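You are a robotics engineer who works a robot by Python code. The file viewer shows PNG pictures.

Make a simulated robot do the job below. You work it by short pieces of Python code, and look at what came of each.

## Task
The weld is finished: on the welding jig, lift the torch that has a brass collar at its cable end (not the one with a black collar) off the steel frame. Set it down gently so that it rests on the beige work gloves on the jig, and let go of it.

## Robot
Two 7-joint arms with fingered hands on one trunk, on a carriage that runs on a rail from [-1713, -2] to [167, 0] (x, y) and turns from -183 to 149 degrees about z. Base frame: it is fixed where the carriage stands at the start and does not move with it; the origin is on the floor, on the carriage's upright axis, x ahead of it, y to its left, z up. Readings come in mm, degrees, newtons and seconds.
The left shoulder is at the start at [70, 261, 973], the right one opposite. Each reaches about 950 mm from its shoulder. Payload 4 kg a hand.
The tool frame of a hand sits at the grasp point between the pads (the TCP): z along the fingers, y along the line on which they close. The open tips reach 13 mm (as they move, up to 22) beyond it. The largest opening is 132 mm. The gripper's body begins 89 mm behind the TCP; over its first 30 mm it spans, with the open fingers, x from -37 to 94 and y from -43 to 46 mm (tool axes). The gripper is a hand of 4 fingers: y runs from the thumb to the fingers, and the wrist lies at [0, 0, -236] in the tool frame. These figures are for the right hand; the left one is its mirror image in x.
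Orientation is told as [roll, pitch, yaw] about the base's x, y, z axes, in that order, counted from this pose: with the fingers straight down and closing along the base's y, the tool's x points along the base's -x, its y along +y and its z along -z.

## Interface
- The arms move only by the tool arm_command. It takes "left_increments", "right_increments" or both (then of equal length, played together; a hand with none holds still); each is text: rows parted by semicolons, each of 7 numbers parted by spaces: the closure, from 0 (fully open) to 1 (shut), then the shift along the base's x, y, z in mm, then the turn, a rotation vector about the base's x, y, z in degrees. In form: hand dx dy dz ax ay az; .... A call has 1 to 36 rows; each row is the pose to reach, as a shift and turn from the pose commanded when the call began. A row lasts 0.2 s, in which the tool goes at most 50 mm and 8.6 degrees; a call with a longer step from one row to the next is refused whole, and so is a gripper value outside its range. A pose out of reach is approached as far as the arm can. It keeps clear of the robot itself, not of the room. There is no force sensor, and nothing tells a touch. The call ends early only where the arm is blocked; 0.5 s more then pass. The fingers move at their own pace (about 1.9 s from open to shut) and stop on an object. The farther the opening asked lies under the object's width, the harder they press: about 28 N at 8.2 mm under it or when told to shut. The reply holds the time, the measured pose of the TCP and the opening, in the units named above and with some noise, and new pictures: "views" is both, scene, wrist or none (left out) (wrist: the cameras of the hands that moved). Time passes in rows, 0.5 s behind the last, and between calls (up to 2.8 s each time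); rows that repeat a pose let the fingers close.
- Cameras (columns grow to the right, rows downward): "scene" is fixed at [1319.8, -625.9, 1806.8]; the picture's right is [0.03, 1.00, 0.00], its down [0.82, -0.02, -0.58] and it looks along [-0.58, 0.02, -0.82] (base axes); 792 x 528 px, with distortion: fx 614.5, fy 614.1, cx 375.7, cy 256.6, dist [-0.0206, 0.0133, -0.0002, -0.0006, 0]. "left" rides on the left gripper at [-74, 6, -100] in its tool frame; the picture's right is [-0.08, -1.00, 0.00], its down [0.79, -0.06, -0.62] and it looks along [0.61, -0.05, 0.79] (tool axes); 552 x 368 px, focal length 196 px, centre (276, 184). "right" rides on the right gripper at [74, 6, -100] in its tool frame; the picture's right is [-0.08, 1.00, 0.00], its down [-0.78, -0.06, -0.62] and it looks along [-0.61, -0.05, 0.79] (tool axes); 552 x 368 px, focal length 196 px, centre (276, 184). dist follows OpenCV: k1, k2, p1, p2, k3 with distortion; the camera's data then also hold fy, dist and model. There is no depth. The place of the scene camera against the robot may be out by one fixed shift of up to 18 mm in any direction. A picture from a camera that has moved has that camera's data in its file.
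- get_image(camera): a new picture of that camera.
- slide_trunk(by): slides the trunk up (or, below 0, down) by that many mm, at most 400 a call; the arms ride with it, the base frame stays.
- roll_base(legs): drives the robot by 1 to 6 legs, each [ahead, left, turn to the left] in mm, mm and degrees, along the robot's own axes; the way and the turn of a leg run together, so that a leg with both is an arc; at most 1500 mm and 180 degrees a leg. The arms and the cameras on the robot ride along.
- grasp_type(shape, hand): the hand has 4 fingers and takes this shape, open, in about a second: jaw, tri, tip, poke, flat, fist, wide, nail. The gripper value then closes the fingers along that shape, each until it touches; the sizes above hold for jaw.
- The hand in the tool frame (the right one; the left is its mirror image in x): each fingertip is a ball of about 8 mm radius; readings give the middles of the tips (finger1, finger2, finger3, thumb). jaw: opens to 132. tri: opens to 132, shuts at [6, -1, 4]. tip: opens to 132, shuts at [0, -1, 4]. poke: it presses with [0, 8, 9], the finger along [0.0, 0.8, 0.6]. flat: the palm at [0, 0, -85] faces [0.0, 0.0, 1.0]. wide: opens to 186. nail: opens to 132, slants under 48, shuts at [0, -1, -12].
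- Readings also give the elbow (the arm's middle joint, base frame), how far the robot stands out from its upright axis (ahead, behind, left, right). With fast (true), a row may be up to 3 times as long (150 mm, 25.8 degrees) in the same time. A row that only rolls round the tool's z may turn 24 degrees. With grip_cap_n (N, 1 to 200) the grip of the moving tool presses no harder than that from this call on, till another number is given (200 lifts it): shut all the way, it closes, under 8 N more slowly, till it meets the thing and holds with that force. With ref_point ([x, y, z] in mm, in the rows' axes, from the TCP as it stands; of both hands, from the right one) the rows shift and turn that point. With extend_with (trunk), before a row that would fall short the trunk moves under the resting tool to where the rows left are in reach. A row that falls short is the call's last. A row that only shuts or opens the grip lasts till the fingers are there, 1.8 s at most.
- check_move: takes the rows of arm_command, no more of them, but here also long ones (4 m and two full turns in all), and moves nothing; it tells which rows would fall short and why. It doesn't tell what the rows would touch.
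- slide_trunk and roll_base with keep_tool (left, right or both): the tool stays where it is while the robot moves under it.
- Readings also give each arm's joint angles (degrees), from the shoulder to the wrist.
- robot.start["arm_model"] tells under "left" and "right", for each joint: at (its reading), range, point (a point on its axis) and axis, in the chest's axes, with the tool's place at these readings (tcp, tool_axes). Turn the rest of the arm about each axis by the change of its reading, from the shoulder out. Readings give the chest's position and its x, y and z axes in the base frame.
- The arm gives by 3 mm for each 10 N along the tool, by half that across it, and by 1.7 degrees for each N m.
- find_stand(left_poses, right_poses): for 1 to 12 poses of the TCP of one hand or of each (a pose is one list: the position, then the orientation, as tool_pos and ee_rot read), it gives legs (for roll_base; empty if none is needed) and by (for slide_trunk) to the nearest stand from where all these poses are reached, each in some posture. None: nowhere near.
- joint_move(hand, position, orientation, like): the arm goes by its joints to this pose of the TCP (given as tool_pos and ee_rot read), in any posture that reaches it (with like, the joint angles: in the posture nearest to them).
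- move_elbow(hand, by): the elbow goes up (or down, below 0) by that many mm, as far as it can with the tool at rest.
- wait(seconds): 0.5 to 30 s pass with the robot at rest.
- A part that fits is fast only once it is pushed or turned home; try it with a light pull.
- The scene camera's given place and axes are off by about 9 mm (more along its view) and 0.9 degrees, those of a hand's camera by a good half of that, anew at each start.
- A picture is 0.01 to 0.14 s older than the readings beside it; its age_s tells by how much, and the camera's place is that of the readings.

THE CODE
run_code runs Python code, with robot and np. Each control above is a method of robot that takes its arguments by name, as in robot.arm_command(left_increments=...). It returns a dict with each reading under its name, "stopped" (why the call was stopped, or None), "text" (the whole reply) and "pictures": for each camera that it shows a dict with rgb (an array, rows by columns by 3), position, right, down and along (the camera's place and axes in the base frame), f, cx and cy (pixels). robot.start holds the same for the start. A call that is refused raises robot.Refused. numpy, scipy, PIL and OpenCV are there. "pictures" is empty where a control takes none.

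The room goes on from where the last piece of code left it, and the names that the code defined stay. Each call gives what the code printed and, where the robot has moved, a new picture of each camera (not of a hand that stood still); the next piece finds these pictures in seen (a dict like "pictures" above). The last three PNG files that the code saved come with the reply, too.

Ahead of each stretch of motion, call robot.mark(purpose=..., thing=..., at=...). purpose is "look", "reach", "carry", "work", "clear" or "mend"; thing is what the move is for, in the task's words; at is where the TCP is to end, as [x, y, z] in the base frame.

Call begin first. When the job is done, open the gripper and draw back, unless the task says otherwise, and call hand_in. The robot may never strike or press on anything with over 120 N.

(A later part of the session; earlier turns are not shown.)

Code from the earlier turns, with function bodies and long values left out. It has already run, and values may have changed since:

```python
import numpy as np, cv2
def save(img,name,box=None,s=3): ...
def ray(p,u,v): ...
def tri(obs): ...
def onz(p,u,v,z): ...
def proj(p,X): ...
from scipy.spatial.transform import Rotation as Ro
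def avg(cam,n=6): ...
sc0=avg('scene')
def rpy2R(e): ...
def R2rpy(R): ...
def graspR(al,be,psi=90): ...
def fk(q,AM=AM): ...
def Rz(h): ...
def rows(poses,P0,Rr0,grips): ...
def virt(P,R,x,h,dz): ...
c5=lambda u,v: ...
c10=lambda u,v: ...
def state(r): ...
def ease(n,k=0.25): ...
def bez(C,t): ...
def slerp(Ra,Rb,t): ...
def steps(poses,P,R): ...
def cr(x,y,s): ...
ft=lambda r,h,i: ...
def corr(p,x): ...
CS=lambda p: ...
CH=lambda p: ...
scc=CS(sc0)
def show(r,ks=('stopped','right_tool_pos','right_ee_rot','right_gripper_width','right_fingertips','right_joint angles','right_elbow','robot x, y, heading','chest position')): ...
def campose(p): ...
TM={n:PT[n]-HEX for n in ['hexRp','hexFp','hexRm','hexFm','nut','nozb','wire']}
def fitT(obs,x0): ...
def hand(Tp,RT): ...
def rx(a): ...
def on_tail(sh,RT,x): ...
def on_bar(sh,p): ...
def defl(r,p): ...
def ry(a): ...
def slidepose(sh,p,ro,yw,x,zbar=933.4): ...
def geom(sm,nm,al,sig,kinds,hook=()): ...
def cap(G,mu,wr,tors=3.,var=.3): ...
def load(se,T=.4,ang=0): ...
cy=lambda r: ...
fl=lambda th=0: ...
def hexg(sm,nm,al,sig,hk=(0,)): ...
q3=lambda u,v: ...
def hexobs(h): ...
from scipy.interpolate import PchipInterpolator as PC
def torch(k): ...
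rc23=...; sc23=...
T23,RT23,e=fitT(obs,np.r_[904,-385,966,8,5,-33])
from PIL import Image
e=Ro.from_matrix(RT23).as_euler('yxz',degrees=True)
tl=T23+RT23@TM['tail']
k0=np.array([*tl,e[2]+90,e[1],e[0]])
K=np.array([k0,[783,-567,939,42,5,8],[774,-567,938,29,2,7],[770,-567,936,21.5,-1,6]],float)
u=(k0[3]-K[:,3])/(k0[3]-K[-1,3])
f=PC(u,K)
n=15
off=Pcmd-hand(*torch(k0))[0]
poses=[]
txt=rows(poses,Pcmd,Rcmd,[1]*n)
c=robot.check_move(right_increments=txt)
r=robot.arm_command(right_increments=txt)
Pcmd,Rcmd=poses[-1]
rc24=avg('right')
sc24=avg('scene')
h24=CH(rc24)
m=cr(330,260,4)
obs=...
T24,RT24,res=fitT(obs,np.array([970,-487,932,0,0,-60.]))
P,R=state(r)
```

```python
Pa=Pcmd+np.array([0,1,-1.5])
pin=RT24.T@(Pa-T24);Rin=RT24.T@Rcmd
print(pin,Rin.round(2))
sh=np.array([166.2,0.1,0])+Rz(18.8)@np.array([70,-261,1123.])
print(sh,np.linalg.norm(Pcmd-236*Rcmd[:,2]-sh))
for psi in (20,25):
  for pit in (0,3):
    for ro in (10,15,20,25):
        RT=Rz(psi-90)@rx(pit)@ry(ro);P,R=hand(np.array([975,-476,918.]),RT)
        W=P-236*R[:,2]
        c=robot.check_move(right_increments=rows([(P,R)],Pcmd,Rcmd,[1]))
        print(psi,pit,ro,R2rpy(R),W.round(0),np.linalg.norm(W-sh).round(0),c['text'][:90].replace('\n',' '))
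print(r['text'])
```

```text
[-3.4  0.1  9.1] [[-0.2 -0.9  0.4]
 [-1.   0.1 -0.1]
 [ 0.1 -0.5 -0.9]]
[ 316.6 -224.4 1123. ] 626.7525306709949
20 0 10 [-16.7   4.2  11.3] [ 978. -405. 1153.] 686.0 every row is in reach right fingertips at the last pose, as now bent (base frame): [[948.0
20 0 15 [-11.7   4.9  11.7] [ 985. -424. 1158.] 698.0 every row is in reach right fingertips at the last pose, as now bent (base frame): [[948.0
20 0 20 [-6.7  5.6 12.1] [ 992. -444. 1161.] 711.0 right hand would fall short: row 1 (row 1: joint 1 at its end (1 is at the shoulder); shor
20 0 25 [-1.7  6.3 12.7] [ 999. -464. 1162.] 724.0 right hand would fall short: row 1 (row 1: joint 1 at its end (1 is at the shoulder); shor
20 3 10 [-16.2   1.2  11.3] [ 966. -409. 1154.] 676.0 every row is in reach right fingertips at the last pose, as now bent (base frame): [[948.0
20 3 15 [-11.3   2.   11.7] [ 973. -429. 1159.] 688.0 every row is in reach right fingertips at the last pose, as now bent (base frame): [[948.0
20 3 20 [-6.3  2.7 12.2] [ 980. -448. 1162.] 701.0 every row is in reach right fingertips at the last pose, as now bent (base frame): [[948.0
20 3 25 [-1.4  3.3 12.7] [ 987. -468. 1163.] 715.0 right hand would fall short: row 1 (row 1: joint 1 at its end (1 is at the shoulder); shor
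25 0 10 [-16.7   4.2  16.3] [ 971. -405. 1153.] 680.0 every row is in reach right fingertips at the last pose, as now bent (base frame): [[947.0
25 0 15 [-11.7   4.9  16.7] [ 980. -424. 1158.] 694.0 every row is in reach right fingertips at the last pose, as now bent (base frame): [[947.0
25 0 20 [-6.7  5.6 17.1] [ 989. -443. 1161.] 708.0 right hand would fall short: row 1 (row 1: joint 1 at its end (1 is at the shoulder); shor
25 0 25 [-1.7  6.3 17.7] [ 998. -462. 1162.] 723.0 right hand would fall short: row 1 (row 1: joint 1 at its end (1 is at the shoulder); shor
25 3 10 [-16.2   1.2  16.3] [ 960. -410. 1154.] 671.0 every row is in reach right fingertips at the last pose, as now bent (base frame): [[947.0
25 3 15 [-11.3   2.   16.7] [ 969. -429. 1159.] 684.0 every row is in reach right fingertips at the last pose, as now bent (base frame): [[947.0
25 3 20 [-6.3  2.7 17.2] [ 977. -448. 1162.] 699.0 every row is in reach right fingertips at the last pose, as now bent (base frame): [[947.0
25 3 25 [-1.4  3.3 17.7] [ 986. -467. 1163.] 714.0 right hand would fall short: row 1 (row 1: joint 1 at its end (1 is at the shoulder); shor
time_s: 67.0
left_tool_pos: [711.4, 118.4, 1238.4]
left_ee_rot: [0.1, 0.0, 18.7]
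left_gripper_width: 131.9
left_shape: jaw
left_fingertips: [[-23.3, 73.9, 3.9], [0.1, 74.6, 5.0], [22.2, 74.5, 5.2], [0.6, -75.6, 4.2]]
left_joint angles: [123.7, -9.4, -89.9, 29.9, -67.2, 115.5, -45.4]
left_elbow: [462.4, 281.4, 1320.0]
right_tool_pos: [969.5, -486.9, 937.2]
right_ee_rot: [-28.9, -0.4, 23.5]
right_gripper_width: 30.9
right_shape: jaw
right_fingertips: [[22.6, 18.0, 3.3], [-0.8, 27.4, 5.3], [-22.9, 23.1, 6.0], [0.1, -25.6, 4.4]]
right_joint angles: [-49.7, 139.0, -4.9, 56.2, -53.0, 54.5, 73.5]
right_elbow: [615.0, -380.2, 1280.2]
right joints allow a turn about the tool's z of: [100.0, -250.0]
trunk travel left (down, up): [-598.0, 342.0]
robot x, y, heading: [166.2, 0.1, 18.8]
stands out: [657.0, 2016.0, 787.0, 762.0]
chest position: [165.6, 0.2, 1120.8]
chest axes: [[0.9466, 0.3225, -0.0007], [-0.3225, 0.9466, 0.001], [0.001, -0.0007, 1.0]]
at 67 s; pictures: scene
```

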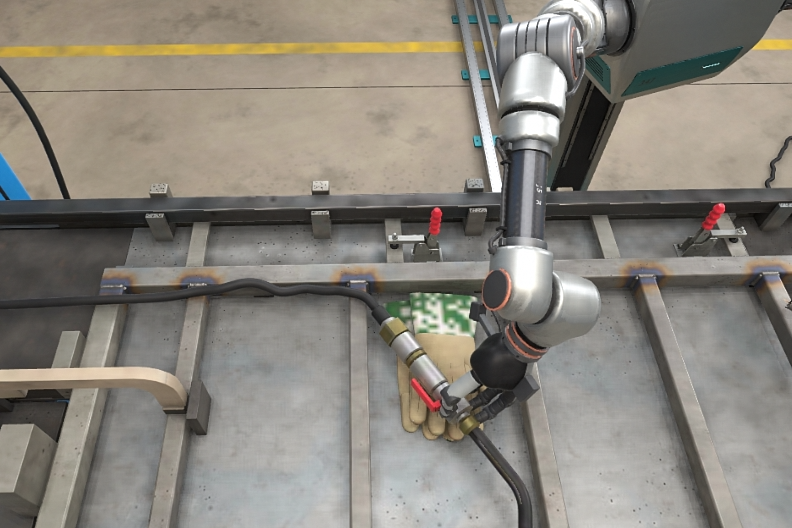

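```python
e=Ro.from_matrix(RT24).as_euler('yxz',degrees=True)
K=np.array([[*T24,e[2]+90,e[1],e[0]],[969,-486,929,30,0,12],[967,-476,927,20,-0.5,16]],float)
f=PC([0,.45,1],K)
def tk(k): return k[:3],Rz(k[3]-90)@rx(k[4])@ry(k[5])
off=Pcmd-hand(*tk(K[0]))[0]
n=13;poses=[]
for t in ease(n,0.3):
    Tp,RT=tk(f(t));P,R=hand(Tp,RT);poses.append((P+off,R))
    print(Tp.round(0),(Tp+RT@TM['tail']).round(0),(Tp+RT@TM['wire']).round(0),np.linalg.norm(P-236*R[:,2]-sh).round(0))
print(steps(poses,Pcmd,Rcmd))
txt=rows(poses,Pcmd,Rcmd,[1]*n)
c=robot.check_move(right_increments=txt);print(c['text'])
if c['text'].startswith('every row'):
    robot.mark(purpose="carry",thing="torch with the brass collar",at=[966,-476,925])
    r=robot.arm_command(right_increments=txt)
    Pcmd,Rcmd=poses[-1]
    show(r)
    rc25=avg('right');sc25=avg('scene')
    defl(r,rc25)
    save(sc25['rgb'],'a.png',(330,260,570,528),4)
    save(np.hstack([rc24['rgb'][:,150:400],rc25['rgb'][:,150:400]]),'b.png',None,3)
```

```text
[ 971. -490.  929.] [ 789. -603.  918.] [1230. -435.  947.] 629.0
[ 971. -489.  929.] [ 789. -603.  919.] [1230. -435.  942.] 635.0
[ 970. -489.  929.] [ 788. -602.  922.] [1230. -436.  935.] 645.0
[ 970. -488.  929.] [ 786. -600.  925.] [1230. -436.  926.] 658.0
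[ 969. -487.  929.] [ 785. -597.  928.] [1229. -438.  918.] 670.0
[ 969. -486.  929.] [ 783. -594.  929.] [1229. -439.  913.] 678.0
[ 969. -485.  929.] [ 781. -589.  930.] [1229. -442.  910.] 682.0
[ 968. -483.  929.] [ 777. -582.  930.] [1230. -447.  907.] 686.0
[ 968. -481.  928.] [ 774. -573.  930.] [1230. -454.  905.] 690.0
[ 967. -479.  928.] [ 770. -564.  930.] [1230. -462.  904.] 693.0
[ 967. -477.  927.] [ 767. -557.  929.] [1231. -468.  903.] 694.0
[ 967. -476.  927.] [ 766. -552.  929.] [1231. -472.  902.] 695.0
[ 967. -476.  927.] [ 765. -550.  929.] [1231. -474.  902.] 695.0
[2.  3.8]
every row is in reach
right fingertips at the last pose, as now bent (base frame): [[940.0, -464.0, 933.0], [960.0, -451.0, 927.0], [984.0, -450.0, 925.0], [972.0, -500.0, 938.0]]
stopped None
right_tool_pos [966.4, -477.1, 936.9]
right_ee_rot [-11.2, 6.3, 14.3]
right_gripper_width 31.1
right_fingertips [[23.0, 11.6, 2.4], [-0.8, 27.4, 5.3], [-22.7, 25.9, 6.3], [-0.5, -26.2, 4.1]]
right_joint angles [-66.7, 140.9, -12.4, 27.7, -15.6, 78.9, 56.0]
right_elbow [651.9, -363.9, 1206.9]
robot x, y, heading [166.2, 0.1, 18.8]
chest position [165.1, -1.1, 1123.7]
tcp dev [-0.5 -0.9 -1.2] by cam [-1.6 -2.1 -1. ] rot [-0.58, 0.6, 2.59] [-0.25, 0.49, 2.42]
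at 70 s; pictures: scene, right, a.png, b.png
```

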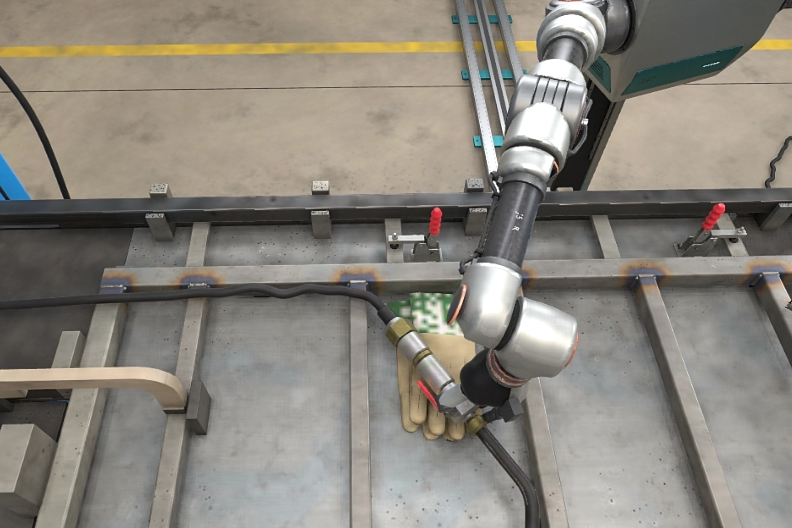

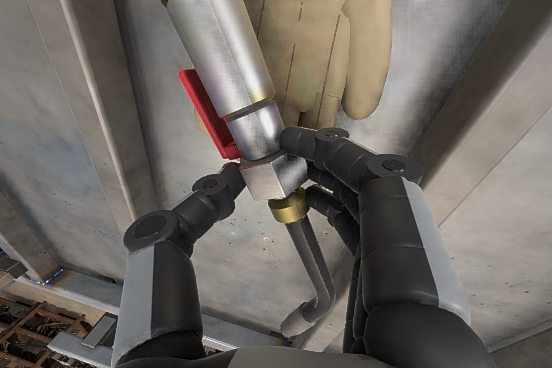

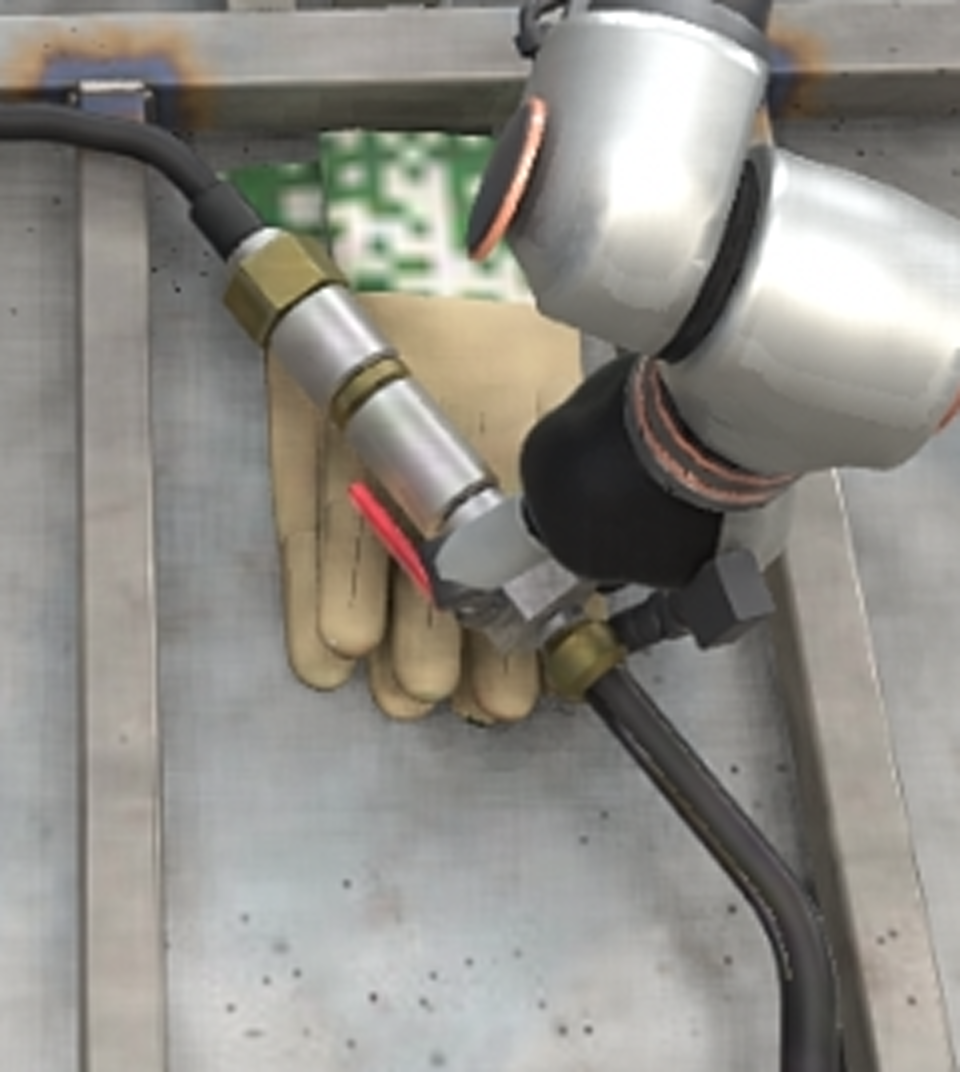

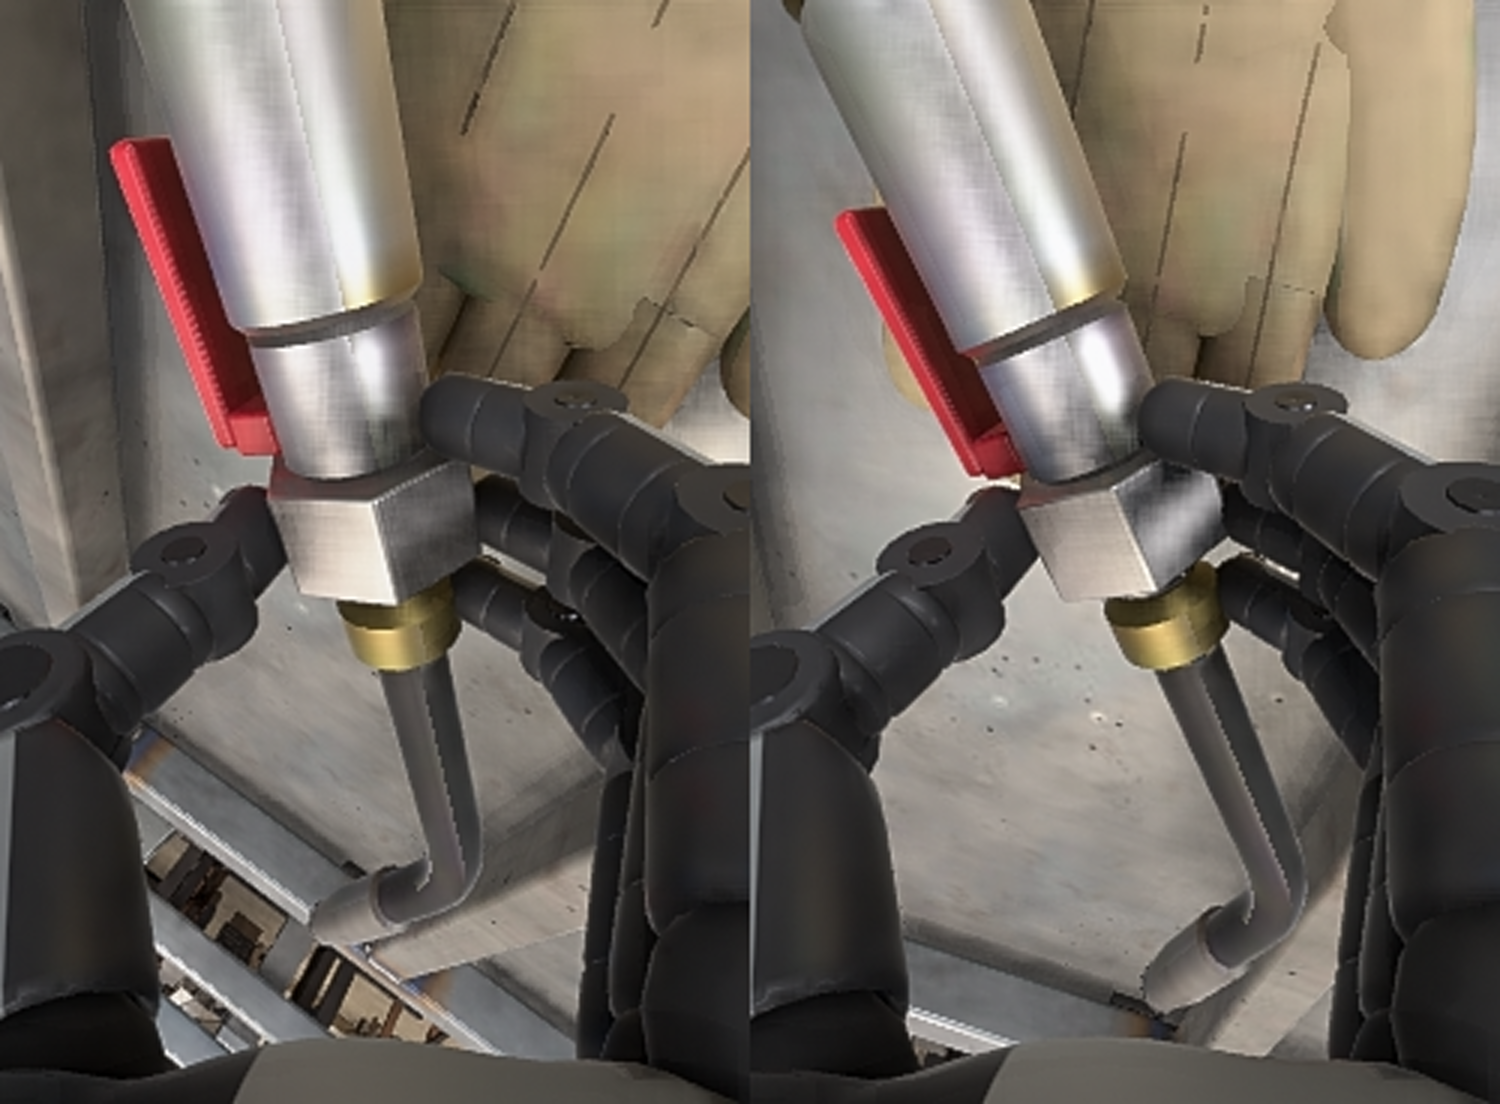

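```python
h25=CH(rc25);m=cr(330,260,4)
obs=[(h25,'hexRp',q3(1022,508),1),(h25,'hexRm',q3(1112,488),1),(h25,'hexFm',q3(1150,594),1),(h25,'hexFp',q3(1062,600),1),(h25,'nozb',q3(1218,940),1),(h25,'wire',q3(1145,1003),.5),
(scc,'tail',m(210,197),1),(scc,'collar',m(283,283),1),(scc,'ring',m(371,392),1),(scc,'nut',m(582,658),1)]
T25,RT25,res=fitT(obs,np.array([970,-487,932,0,0,-60.]))
print(T25,Ro.from_matrix(RT25).as_euler('yxz',degrees=True),res.round(1))
for n_ in ('tail','collar','ring','nut','nozb','wire'):print(n_,T25+RT25@TM[n_])
print('neck',T25+RT25@[0,128,0],T25+RT25@[8,150,0])
P,R=state(r)
for t_ in r['right_fingertips']:print((RT25.T@(P+R@np.array(t_)-T25)).round(1),(P+R@np.array(t_)).round(0))
Image.fromarray(cv2.resize(rc25['rgb'],None,fx=2.5,fy=2.5,interpolation=cv2.INTER_CUBIC)).save('a.png')
ims=[s_['rgb'][265:335,0:420] for s_ in (sc23,sc24,sc25)]
save(np.vstack(ims),'b.png',None,3.5)
Image.fromarray(sc0['rgb']).save('c.png')
```

```text
[ 968.2 -479.8  923.3] [ 15.9   3.2 -58.2] [ 0.1  0.8 -0.4  0.4  0.5 -0.7  0.7 -0.5 -0.8  1.3  0.5 -3.8  0.2 -0.3
 -0.5  0.1 -0.6  0.1 -0.3 -0.3]
tail [ 785.7 -592.9  911.1]
collar [ 829.4 -565.8  914. ]
ring [ 880.8 -534.   917.4]
nut [ 992.8 -464.6  925.2]
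nozb [1143.  -411.2  928.3]
wire [1226.7 -423.5  914.9]
neck [1076.8 -412.5  930.5] [1099.7 -407.4  929.5]
[-23.4 -18.4   6.5] [ 941. -472.  935.]
[-27.7   7.5  -5.1] [ 960. -452.  926.]
[-18.7  27.5  -6.9] [ 981. -448.  923.]
[17.2 -6.6 20.6] [ 974. -503.  938.]
at 70 s; pictures: a.png, b.png, c.png
```

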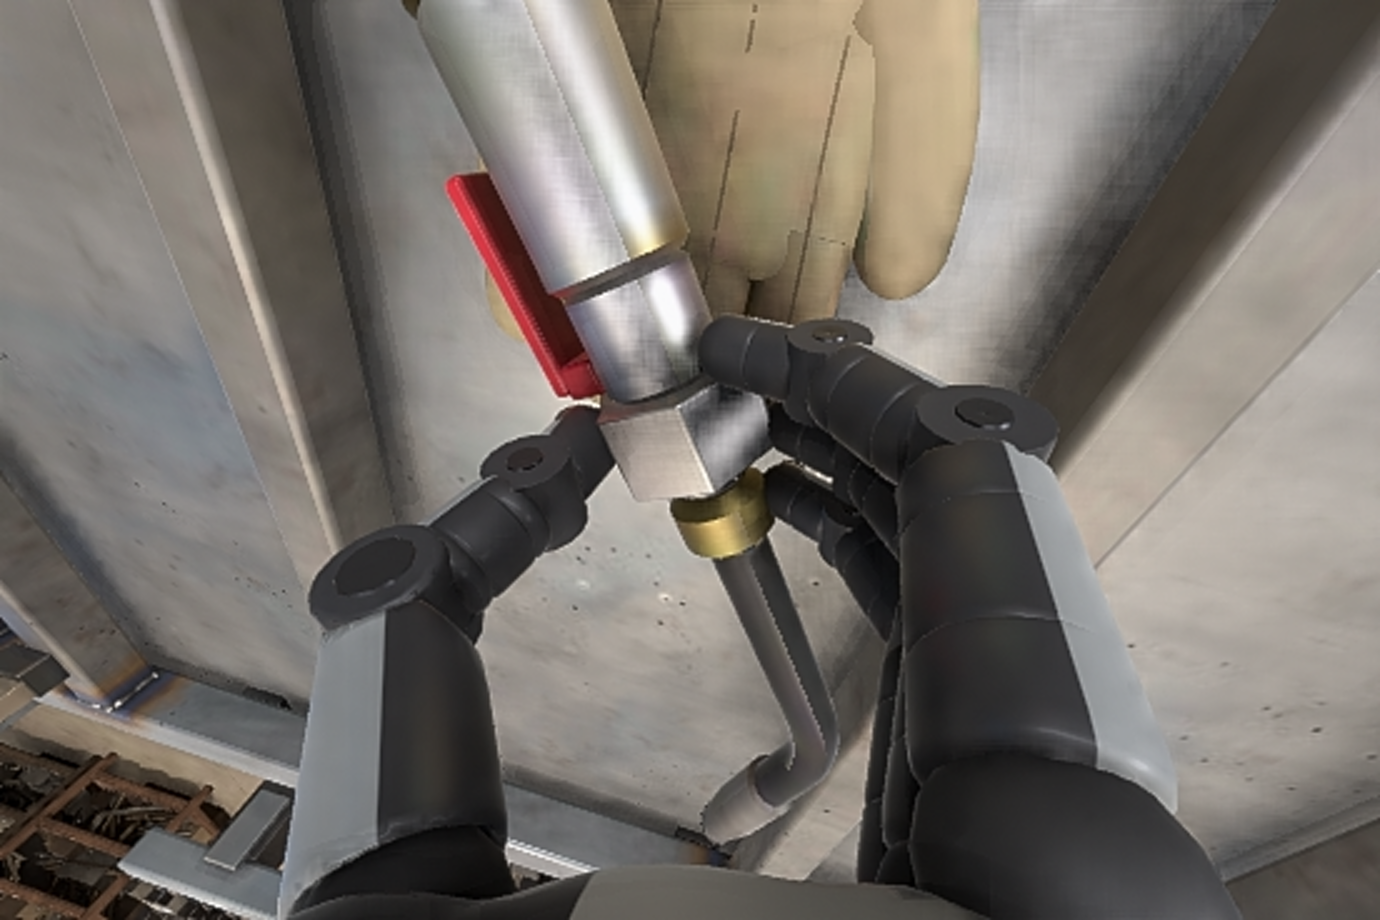

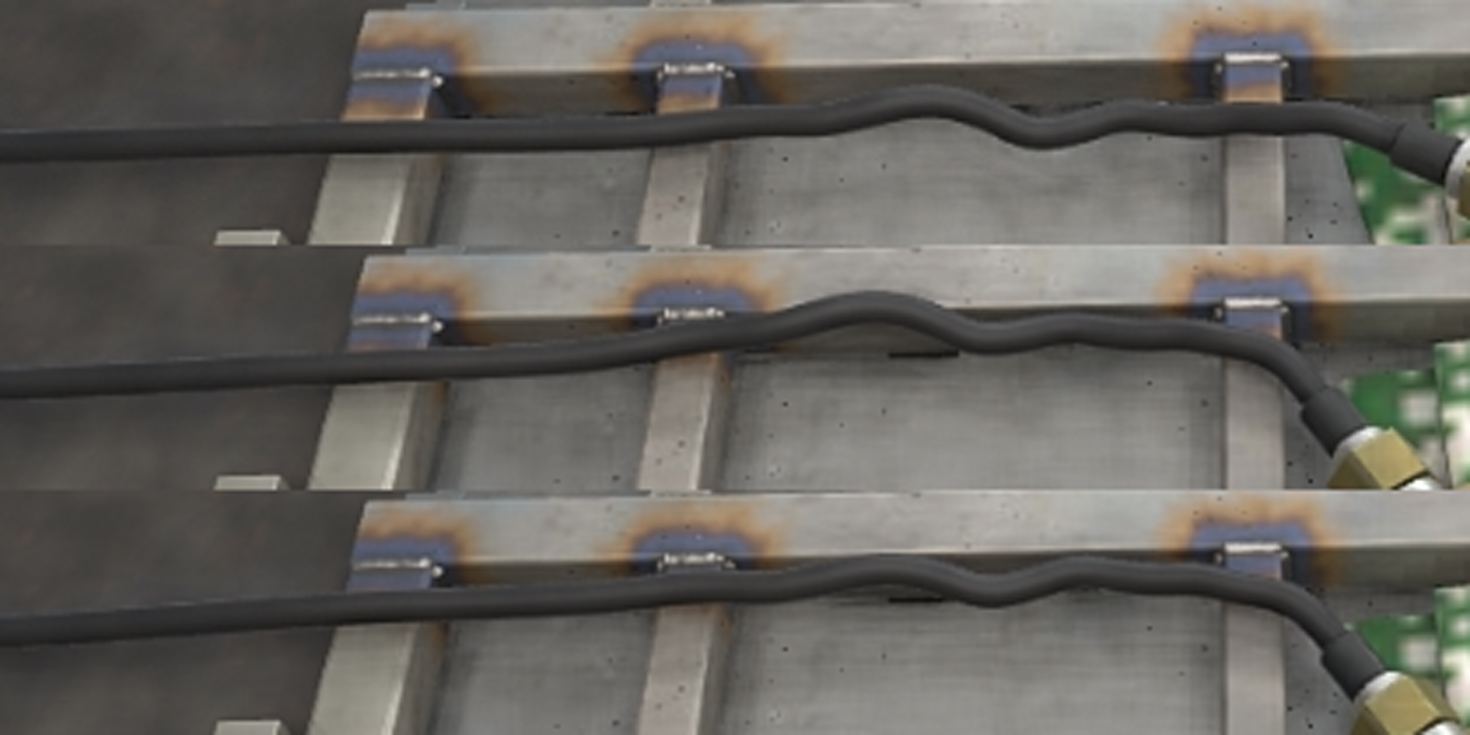

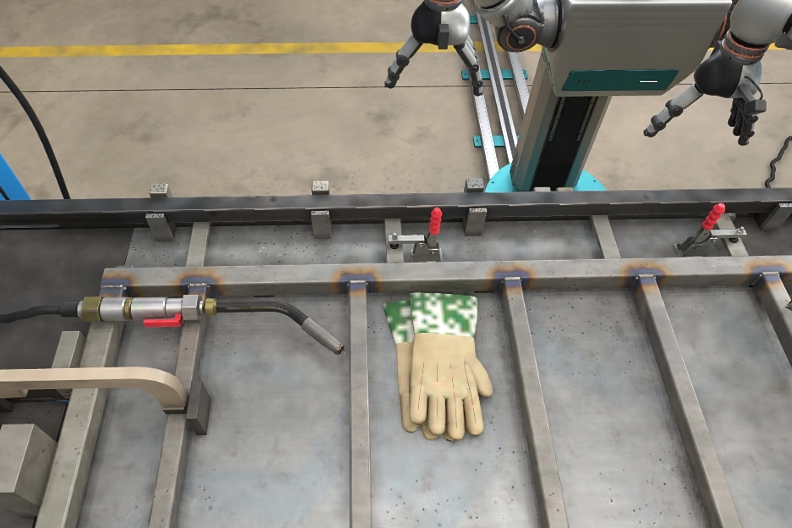

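```python
w=lambda u,v:(u/2.5-.5,v/2.5-.5);m0=cr(330,240,4)
for nm,a,b,c in [('mid seam',(885,95),(737,110),(490,545)),('idx seam',(1058,28),(849,36),(543,498)),('gap',(850,290),(750,280),(532,638)),('sq',(915,250),(792,232),None)]:
    o=[(h24,*w(*a)),(h25,*w(*b))]
    print(nm,'hand-hand',tri(o))
    if c: print('   all',tri(o+[(scc,*m0(*c))]))
save(sc0['rgb'],'a.png',(375,285,505,445),8)
save(sc25['rgb'],'b.png',(345,275,475,435),8)
save(rc25['rgb'],'c.png',(140,0,400,180),5)
```

```text
mid seam hand-hand (array([ 896.6, -486.5,  895.6]), [np.float64(0.9729830008941776), np.float64(0.9729830008943341)])
   all (array([ 897.8, -486.7,  887.8]), [np.float64(0.19833599122913864), np.float64(2.3187559303670264), np.float64(2.342722380186785)])
idx seam hand-hand (array([ 879.3, -465.1,  895.9]), [np.float64(1.1173875652625844), np.float64(1.1173875652626248)])
   all (array([ 879.4, -464. ,  890.3]), [np.float64(0.07983914742277641), np.float64(2.3533825876244716), np.float64(2.344050327713217)])
gap hand-hand (array([ 934.5, -473.4,  894.3]), [np.float64(1.2183465661911663), np.float64(1.218346566191221)])
   all (array([ 937.5, -473.2,  886.1]), [np.float64(0.7989392057378981), np.float64(2.101794514038659), np.float64(1.351540774602402)])
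sq hand-hand (array([ 920.1, -465.3,  892.1]), [np.float64(1.4096825677205924), np.float64(1.4096825677206999)])
at 70 s; pictures: a.png, b.png, c.png
```

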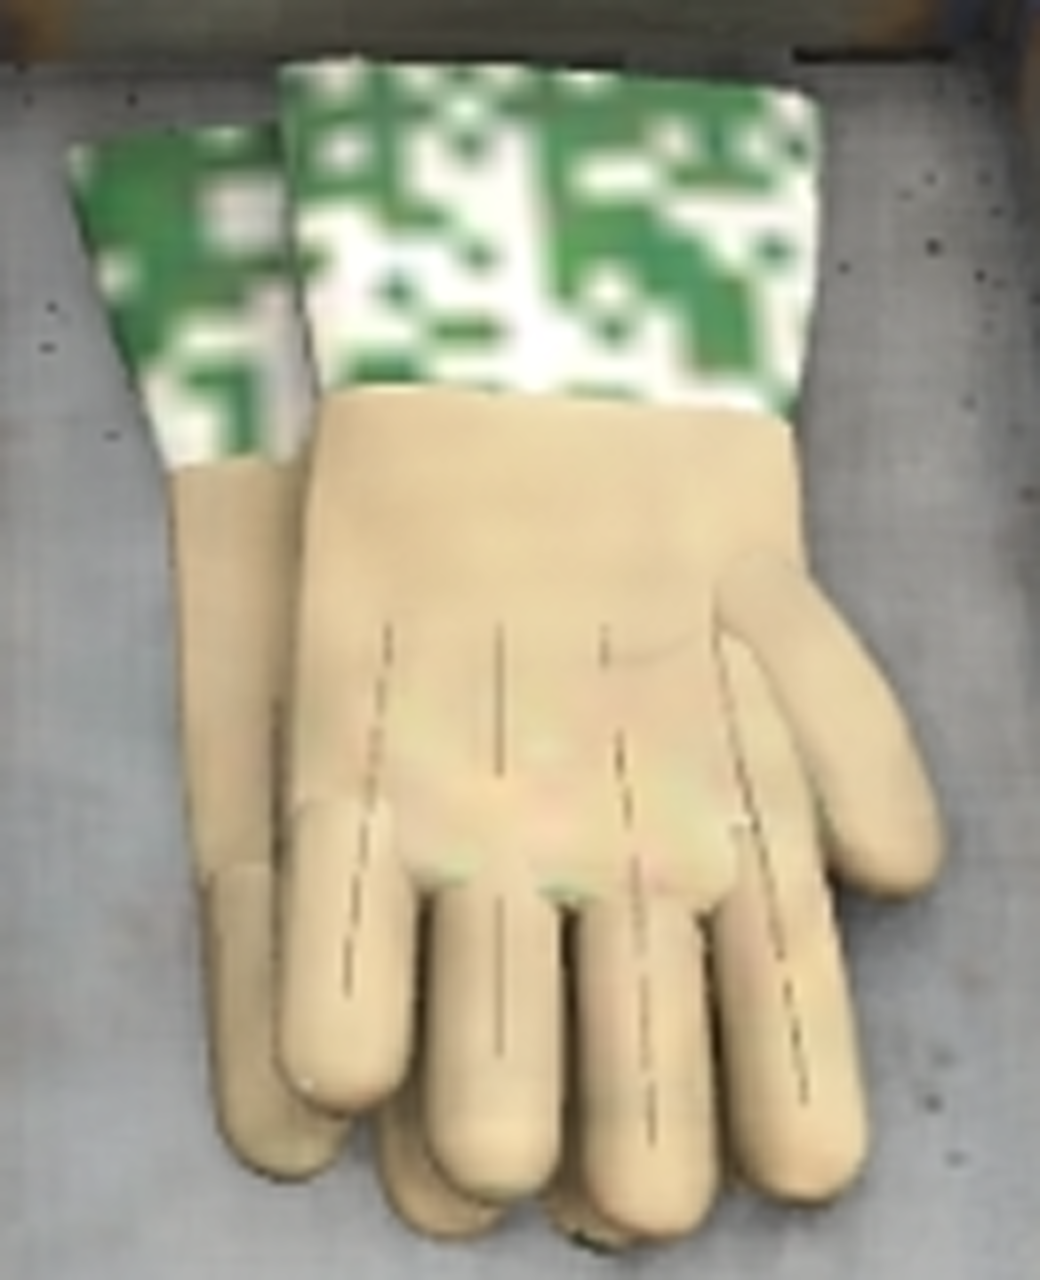

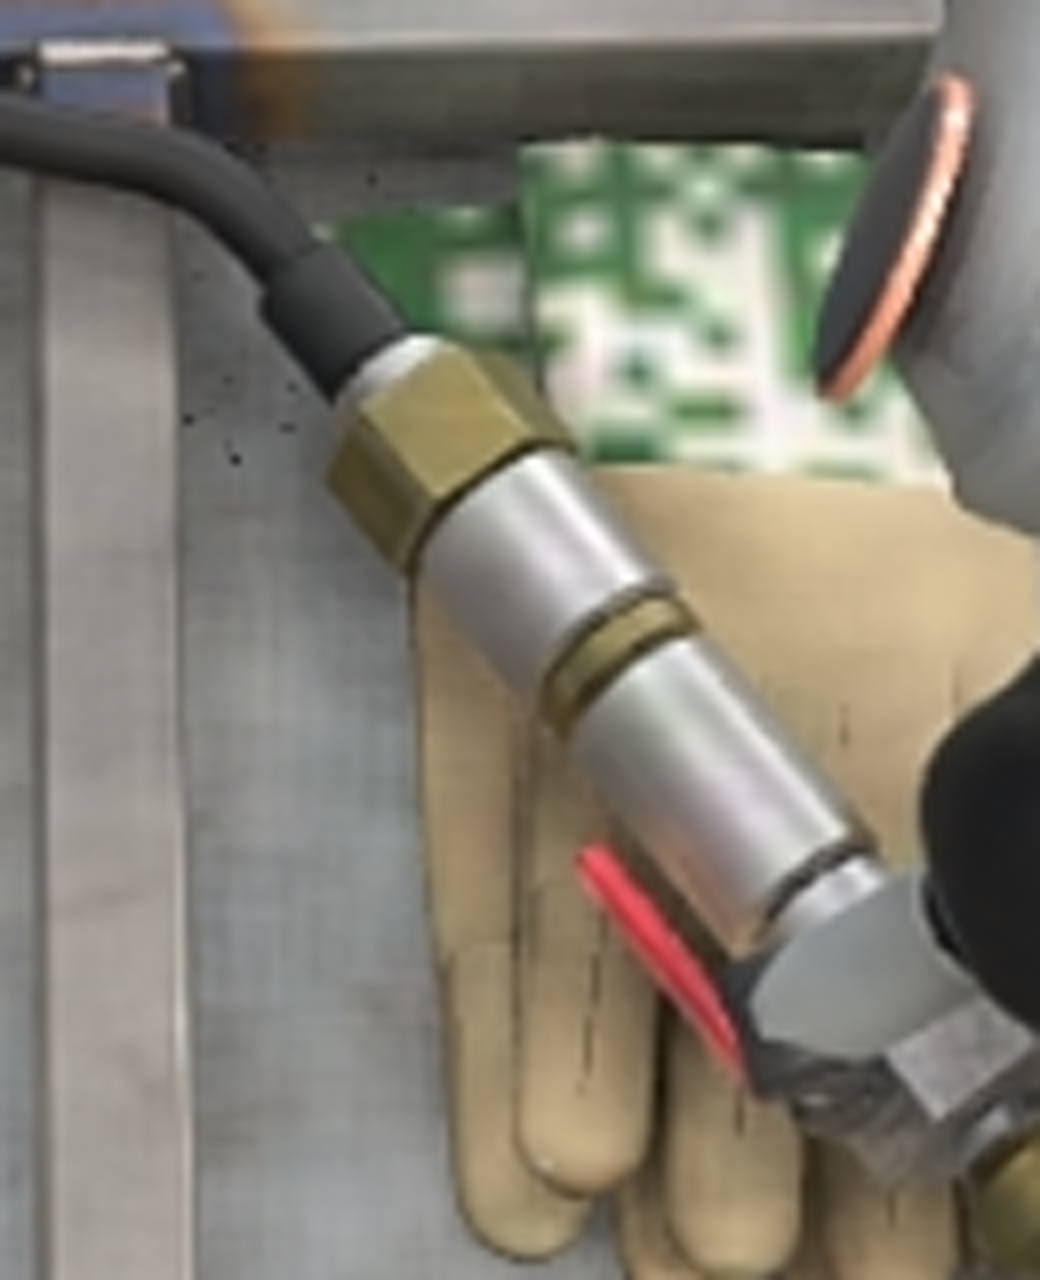

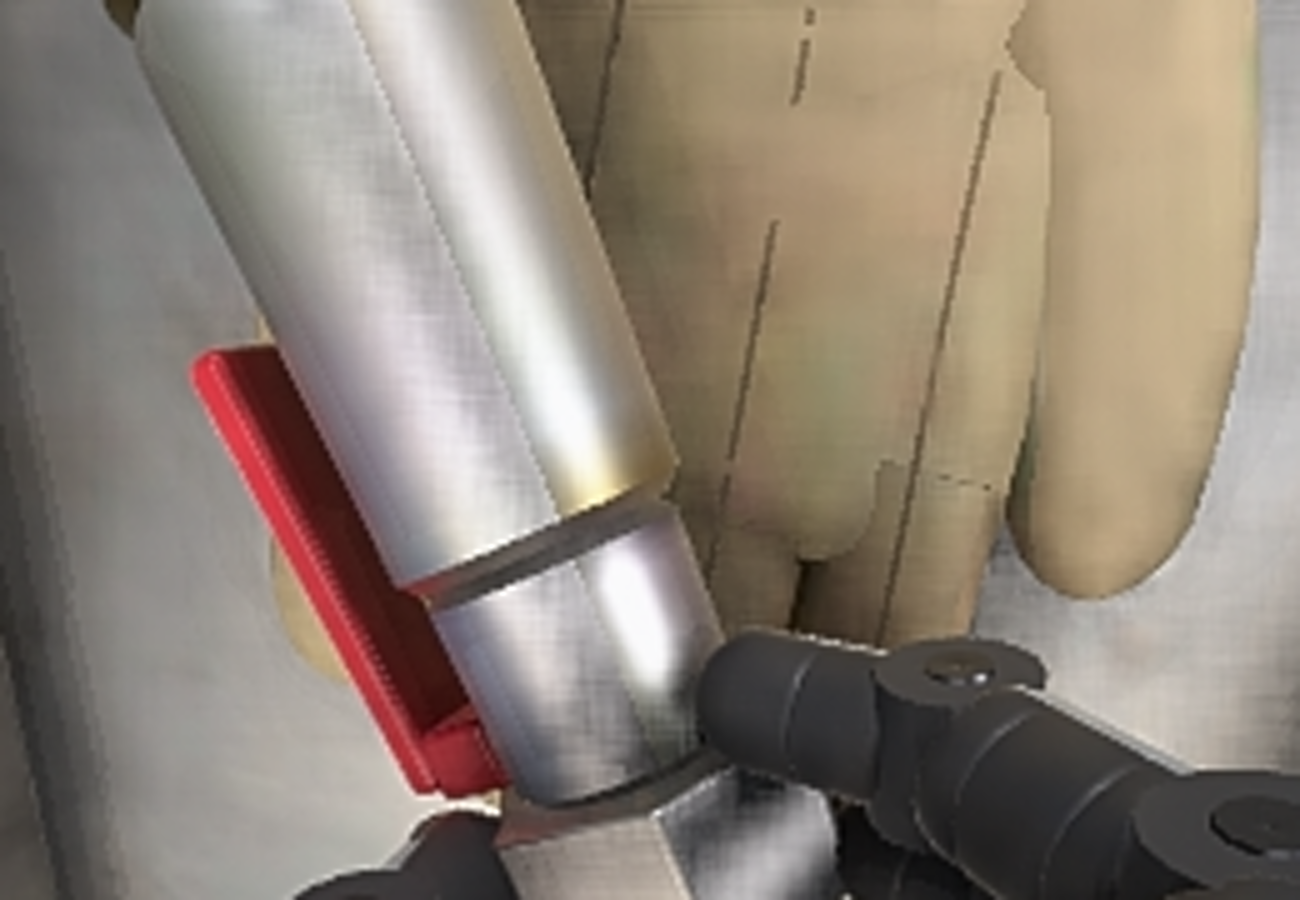

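```python
def ortho(c,img,z,xs,ys):
    X,Y=np.meshgrid(xs,ys,indexing='ij');Pn=np.stack([X,Y,np.full_like(X,z)],-1)-c['position']
    zz=Pn@c['along'];x=Pn@c['right']/zz;y=Pn@c['down']/zz
    if 'dist' in c:
        k1,k2,p1,p2,k3=c['dist'];r2=x*x+y*y;cc=1+k1*r2+k2*r2*r2
        x,y=x*cc+2*p1*x*y+p2*(r2+2*x*x),y*cc+p1*(r2+2*y*y)+2*p2*x*y
    return cv2.remap(img,np.float32(c['cx']+c['f']*x),np.float32(c['cy']+c.get('fy',c['f'])*y),cv2.INTER_CUBIC)
xs=np.arange(860,1160,.4);ys=np.arange(-640,-360,.4)
A=ortho(scc,sc0['rgb'],868,xs,ys);B=ortho(h25,rc25['rgb'],868,xs,ys)
Image.fromarray(np.hstack([A,B])).save('a.png')
```

```text
at 70 s; pictures: a.png
```

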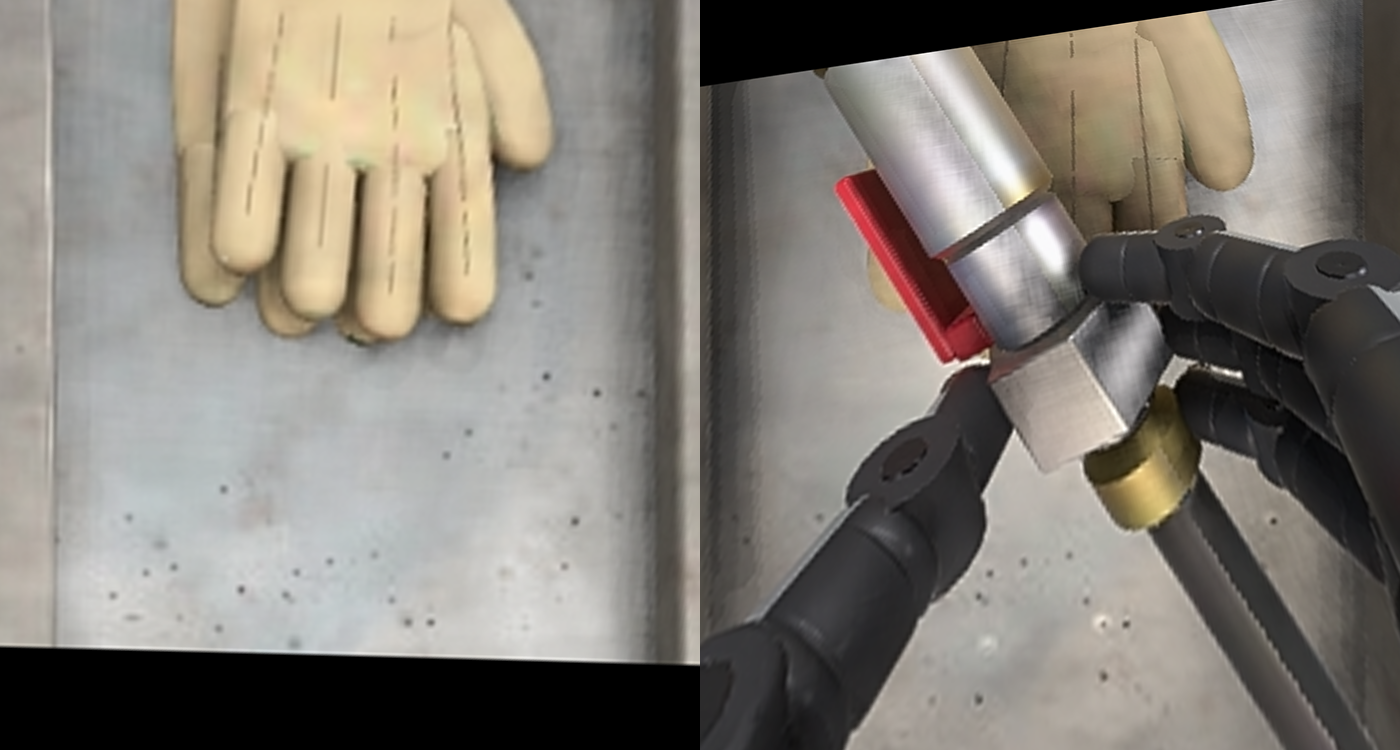

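```python
print(h25['position'],h24['position'])
xs=np.arange(870,960,.25);ys=np.arange(-520,-420,.25)
out=[]
for z in (880,886,892):
    A=ortho(scc,sc0['rgb'],z,xs,ys);B=ortho(h25,rc25['rgb'],z,xs,ys-2);C=ortho(h24,rc24['rgb'],z,xs,ys-2)
    row=np.hstack([A,B,C]).copy();row[::40,:,2]=255;row[:,::40,2]=255
    out.append(row)
Image.fromarray(np.vstack(out)).save('a.png')
```

```text
[ 899.3 -467.5 1041.1] [ 879.1 -464.3 1021.1]
at 70 s; pictures: a.png
```

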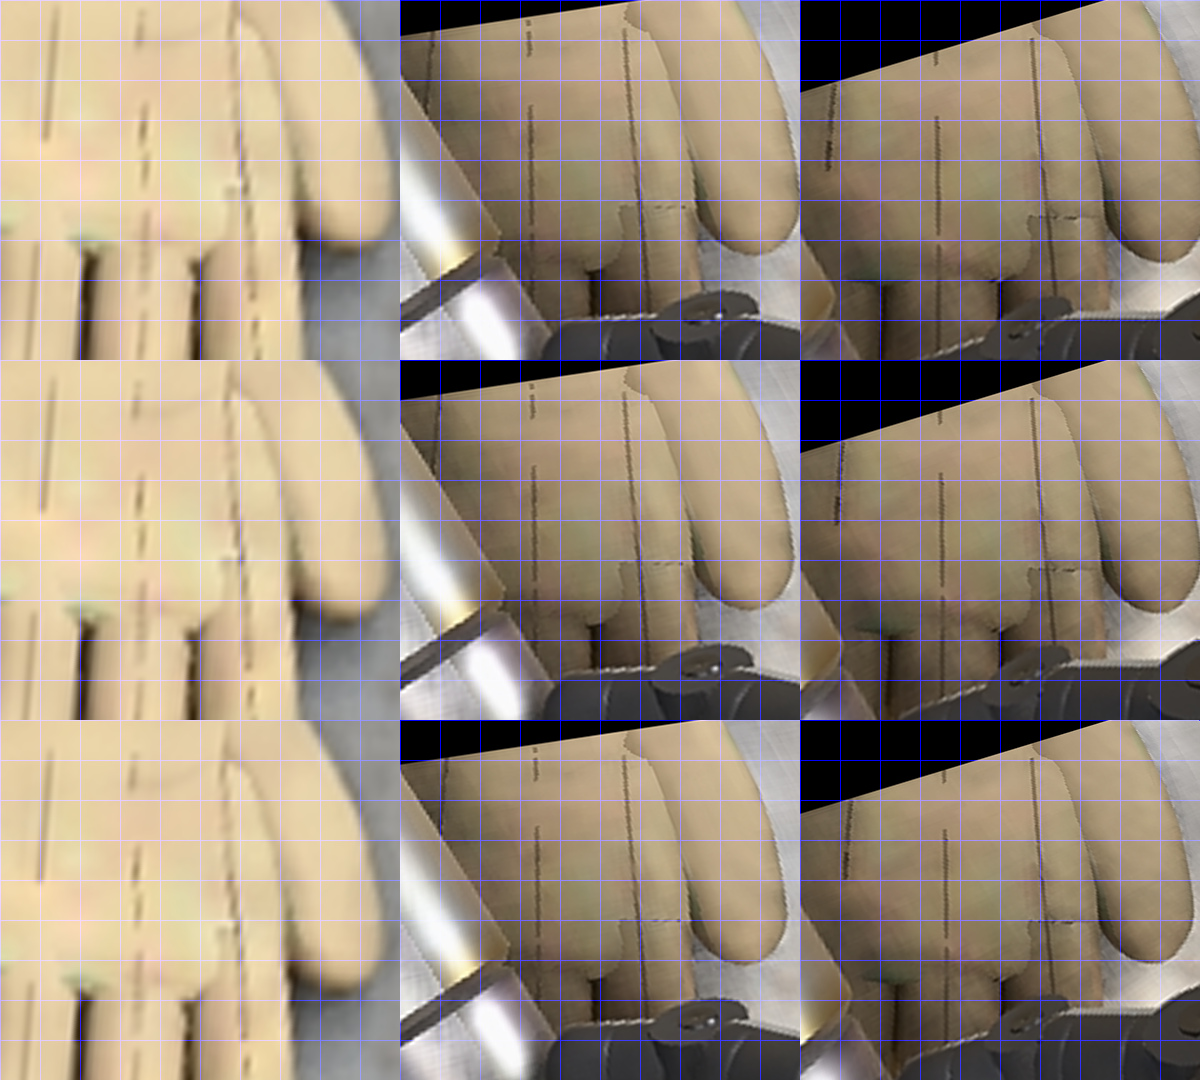

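```python
def moved(dP,roll,yaw=0,T=None,RT=None):
    Rr=Rz(yaw)@Ro.from_rotvec(RT[:,1]*roll,degrees=True).as_matrix()
    return T+dP+Rr@(Pcmd-T),Rr@Rcmd
n=12;poses=[]
ea=ease(n,0.4)
for i,t in enumerate(ea):
    a=min(1,t/0.7);a=a*a*(3-2*a)
    tz=1-(1-(i+1)/n)**1.4
    poses.append(moved(np.array([-11*a,2*a,-13*tz]),7*a,0,T25,RT25))
    print(poses[-1][0].round(1),np.linalg.norm(poses[-1][0]-236*poses[-1][1][:,2]-sh).round(0))
print(steps(poses,Pcmd,Rcmd))
txt=rows(poses,Pcmd,Rcmd,[1]*n)
c=robot.check_move(right_increments=txt);print(c['text'])
if c['text'].startswith('every row'):
    robot.mark(purpose="carry",thing="torch with the brass collar",at=poses[-1][0].round().tolist())
    r=robot.arm_command(right_increments=txt)
    Pcmd,Rcmd=poses[-1]
    show(r)
    rc26=avg('right');sc26=avg('scene')
    defl(r,rc26)
    save(sc26['rgb'],'a.png',(330,260,570,528),4)
    save(np.hstack([rc25['rgb'][:,150:400],rc26['rgb'][:,150:400]]),'b.png',None,3)
```

```text
[ 966.9 -476.2  936.6] 696.0
[ 966.7 -476.2  935.2] 696.0
[ 965.9 -476.2  933.9] 697.0
[ 964.2 -476.1  932.6] 698.0
[ 961.6 -476.   931.5] 701.0
[ 958.9 -475.9  930.3] 705.0
[ 957.1 -475.8  929.3] 707.0
[ 956.9 -475.8  928.3] 707.0
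[ 956.9 -475.8  927.3] 707.0
[ 956.9 -475.8  926.5] 707.0
[ 956.9 -475.8  925.9] 707.0
[ 956.9 -475.8  925.5] 707.0
[2.9 1.9]
right hand would fall short: row 6, 7, 8, 9, 10, 11, 12 (row 6: joint 1, 2 at its end (1 is at the shoulder); short by 4.0 mm and 3.0 degrees; another posture of the arm reaches the last pose; with extend_with the robot looks for a place from which the rows are in reach)
right fingertips at the last pose, as now bent (base frame): [[931.0, -469.0, 924.0], [950.0, -449.0, 918.0], [972.0, -445.0, 914.0], [962.0, -501.0, 922.0]]
at 70 s; pictures: scene
```

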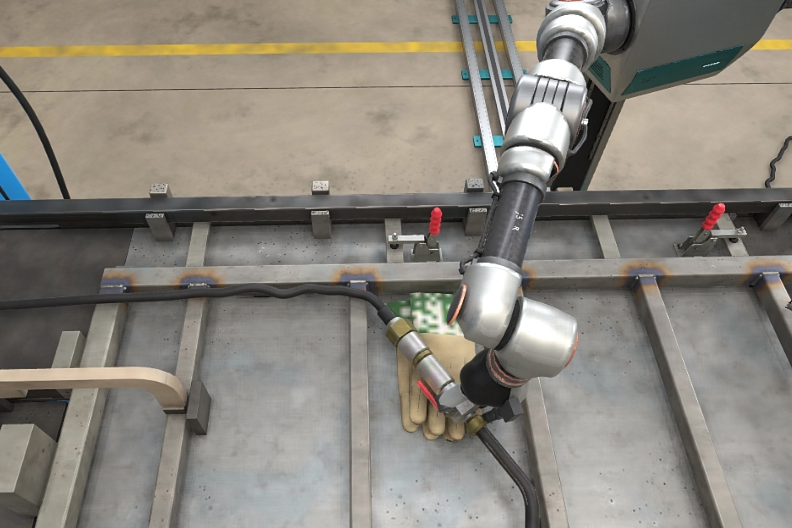

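```python
for ro in (5,4,3):
    poses=[]
    for i,t in enumerate(ea):
        a=min(1,t/0.7);a=a*a*(3-2*a)
        tz=1-(1-(i+1)/n)**1.4
        poses.append(moved(np.array([-12*a,2*a,-13*tz]),ro*a,0,T25,RT25))
    txt=rows(poses,Pcmd,Rcmd,[1]*n)
    c=robot.check_move(right_increments=txt);print(ro,np.linalg.norm(poses[-1][0]-236*poses[-1][1][:,2]-sh).round(0),c['text'][:100])
    if c['text'].startswith('every row'):break
if c['text'].startswith('every row'):
    robot.mark(purpose="carry",thing="torch with the brass collar",at=poses[-1][0].round().tolist())
    r=robot.arm_command(right_increments=txt)
    Pcmd,Rcmd=poses[-1]
    show(r)
    rc26=avg('right');sc26=avg('scene')
    defl(r,rc26)
    save(sc26['rgb'],'a.png',(330,260,570,528),4)
    save(np.hstack([rc25['rgb'][:,150:400],rc26['rgb'][:,150:400]]),'b.png',None,3)
```

```text
5 699.0 every row is in reach
right fingertips at the last pose, as now bent (base frame): [[930.0, -468.0, 
stopped None
right_tool_pos [955.1, -475.8, 928.3]
right_ee_rot [-7.0, 7.6, 15.1]
right_gripper_width 30.8
right_fingertips [[23.4, 12.7, 3.4], [0.2, 28.2, 6.4], [-22.7, 27.0, 6.3], [-0.5, -26.2, 4.1]]
right_joint angles [-66.3, 143.9, -28.1, 32.2, 2.8, 78.7, 49.5]
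right_elbow [652.8, -356.7, 1212.8]
robot x, y, heading [166.2, 0.1, 18.8]
chest position [165.1, -0.7, 1121.7]
tcp dev [-0.5 -0.5  2.9] by cam [-2.3 -0.   3.1] rot [-1.01, 0.1, 2.66] [-0.82, -0.0, 2.56]
at 73 s; pictures: scene, right, a.png, b.png
```

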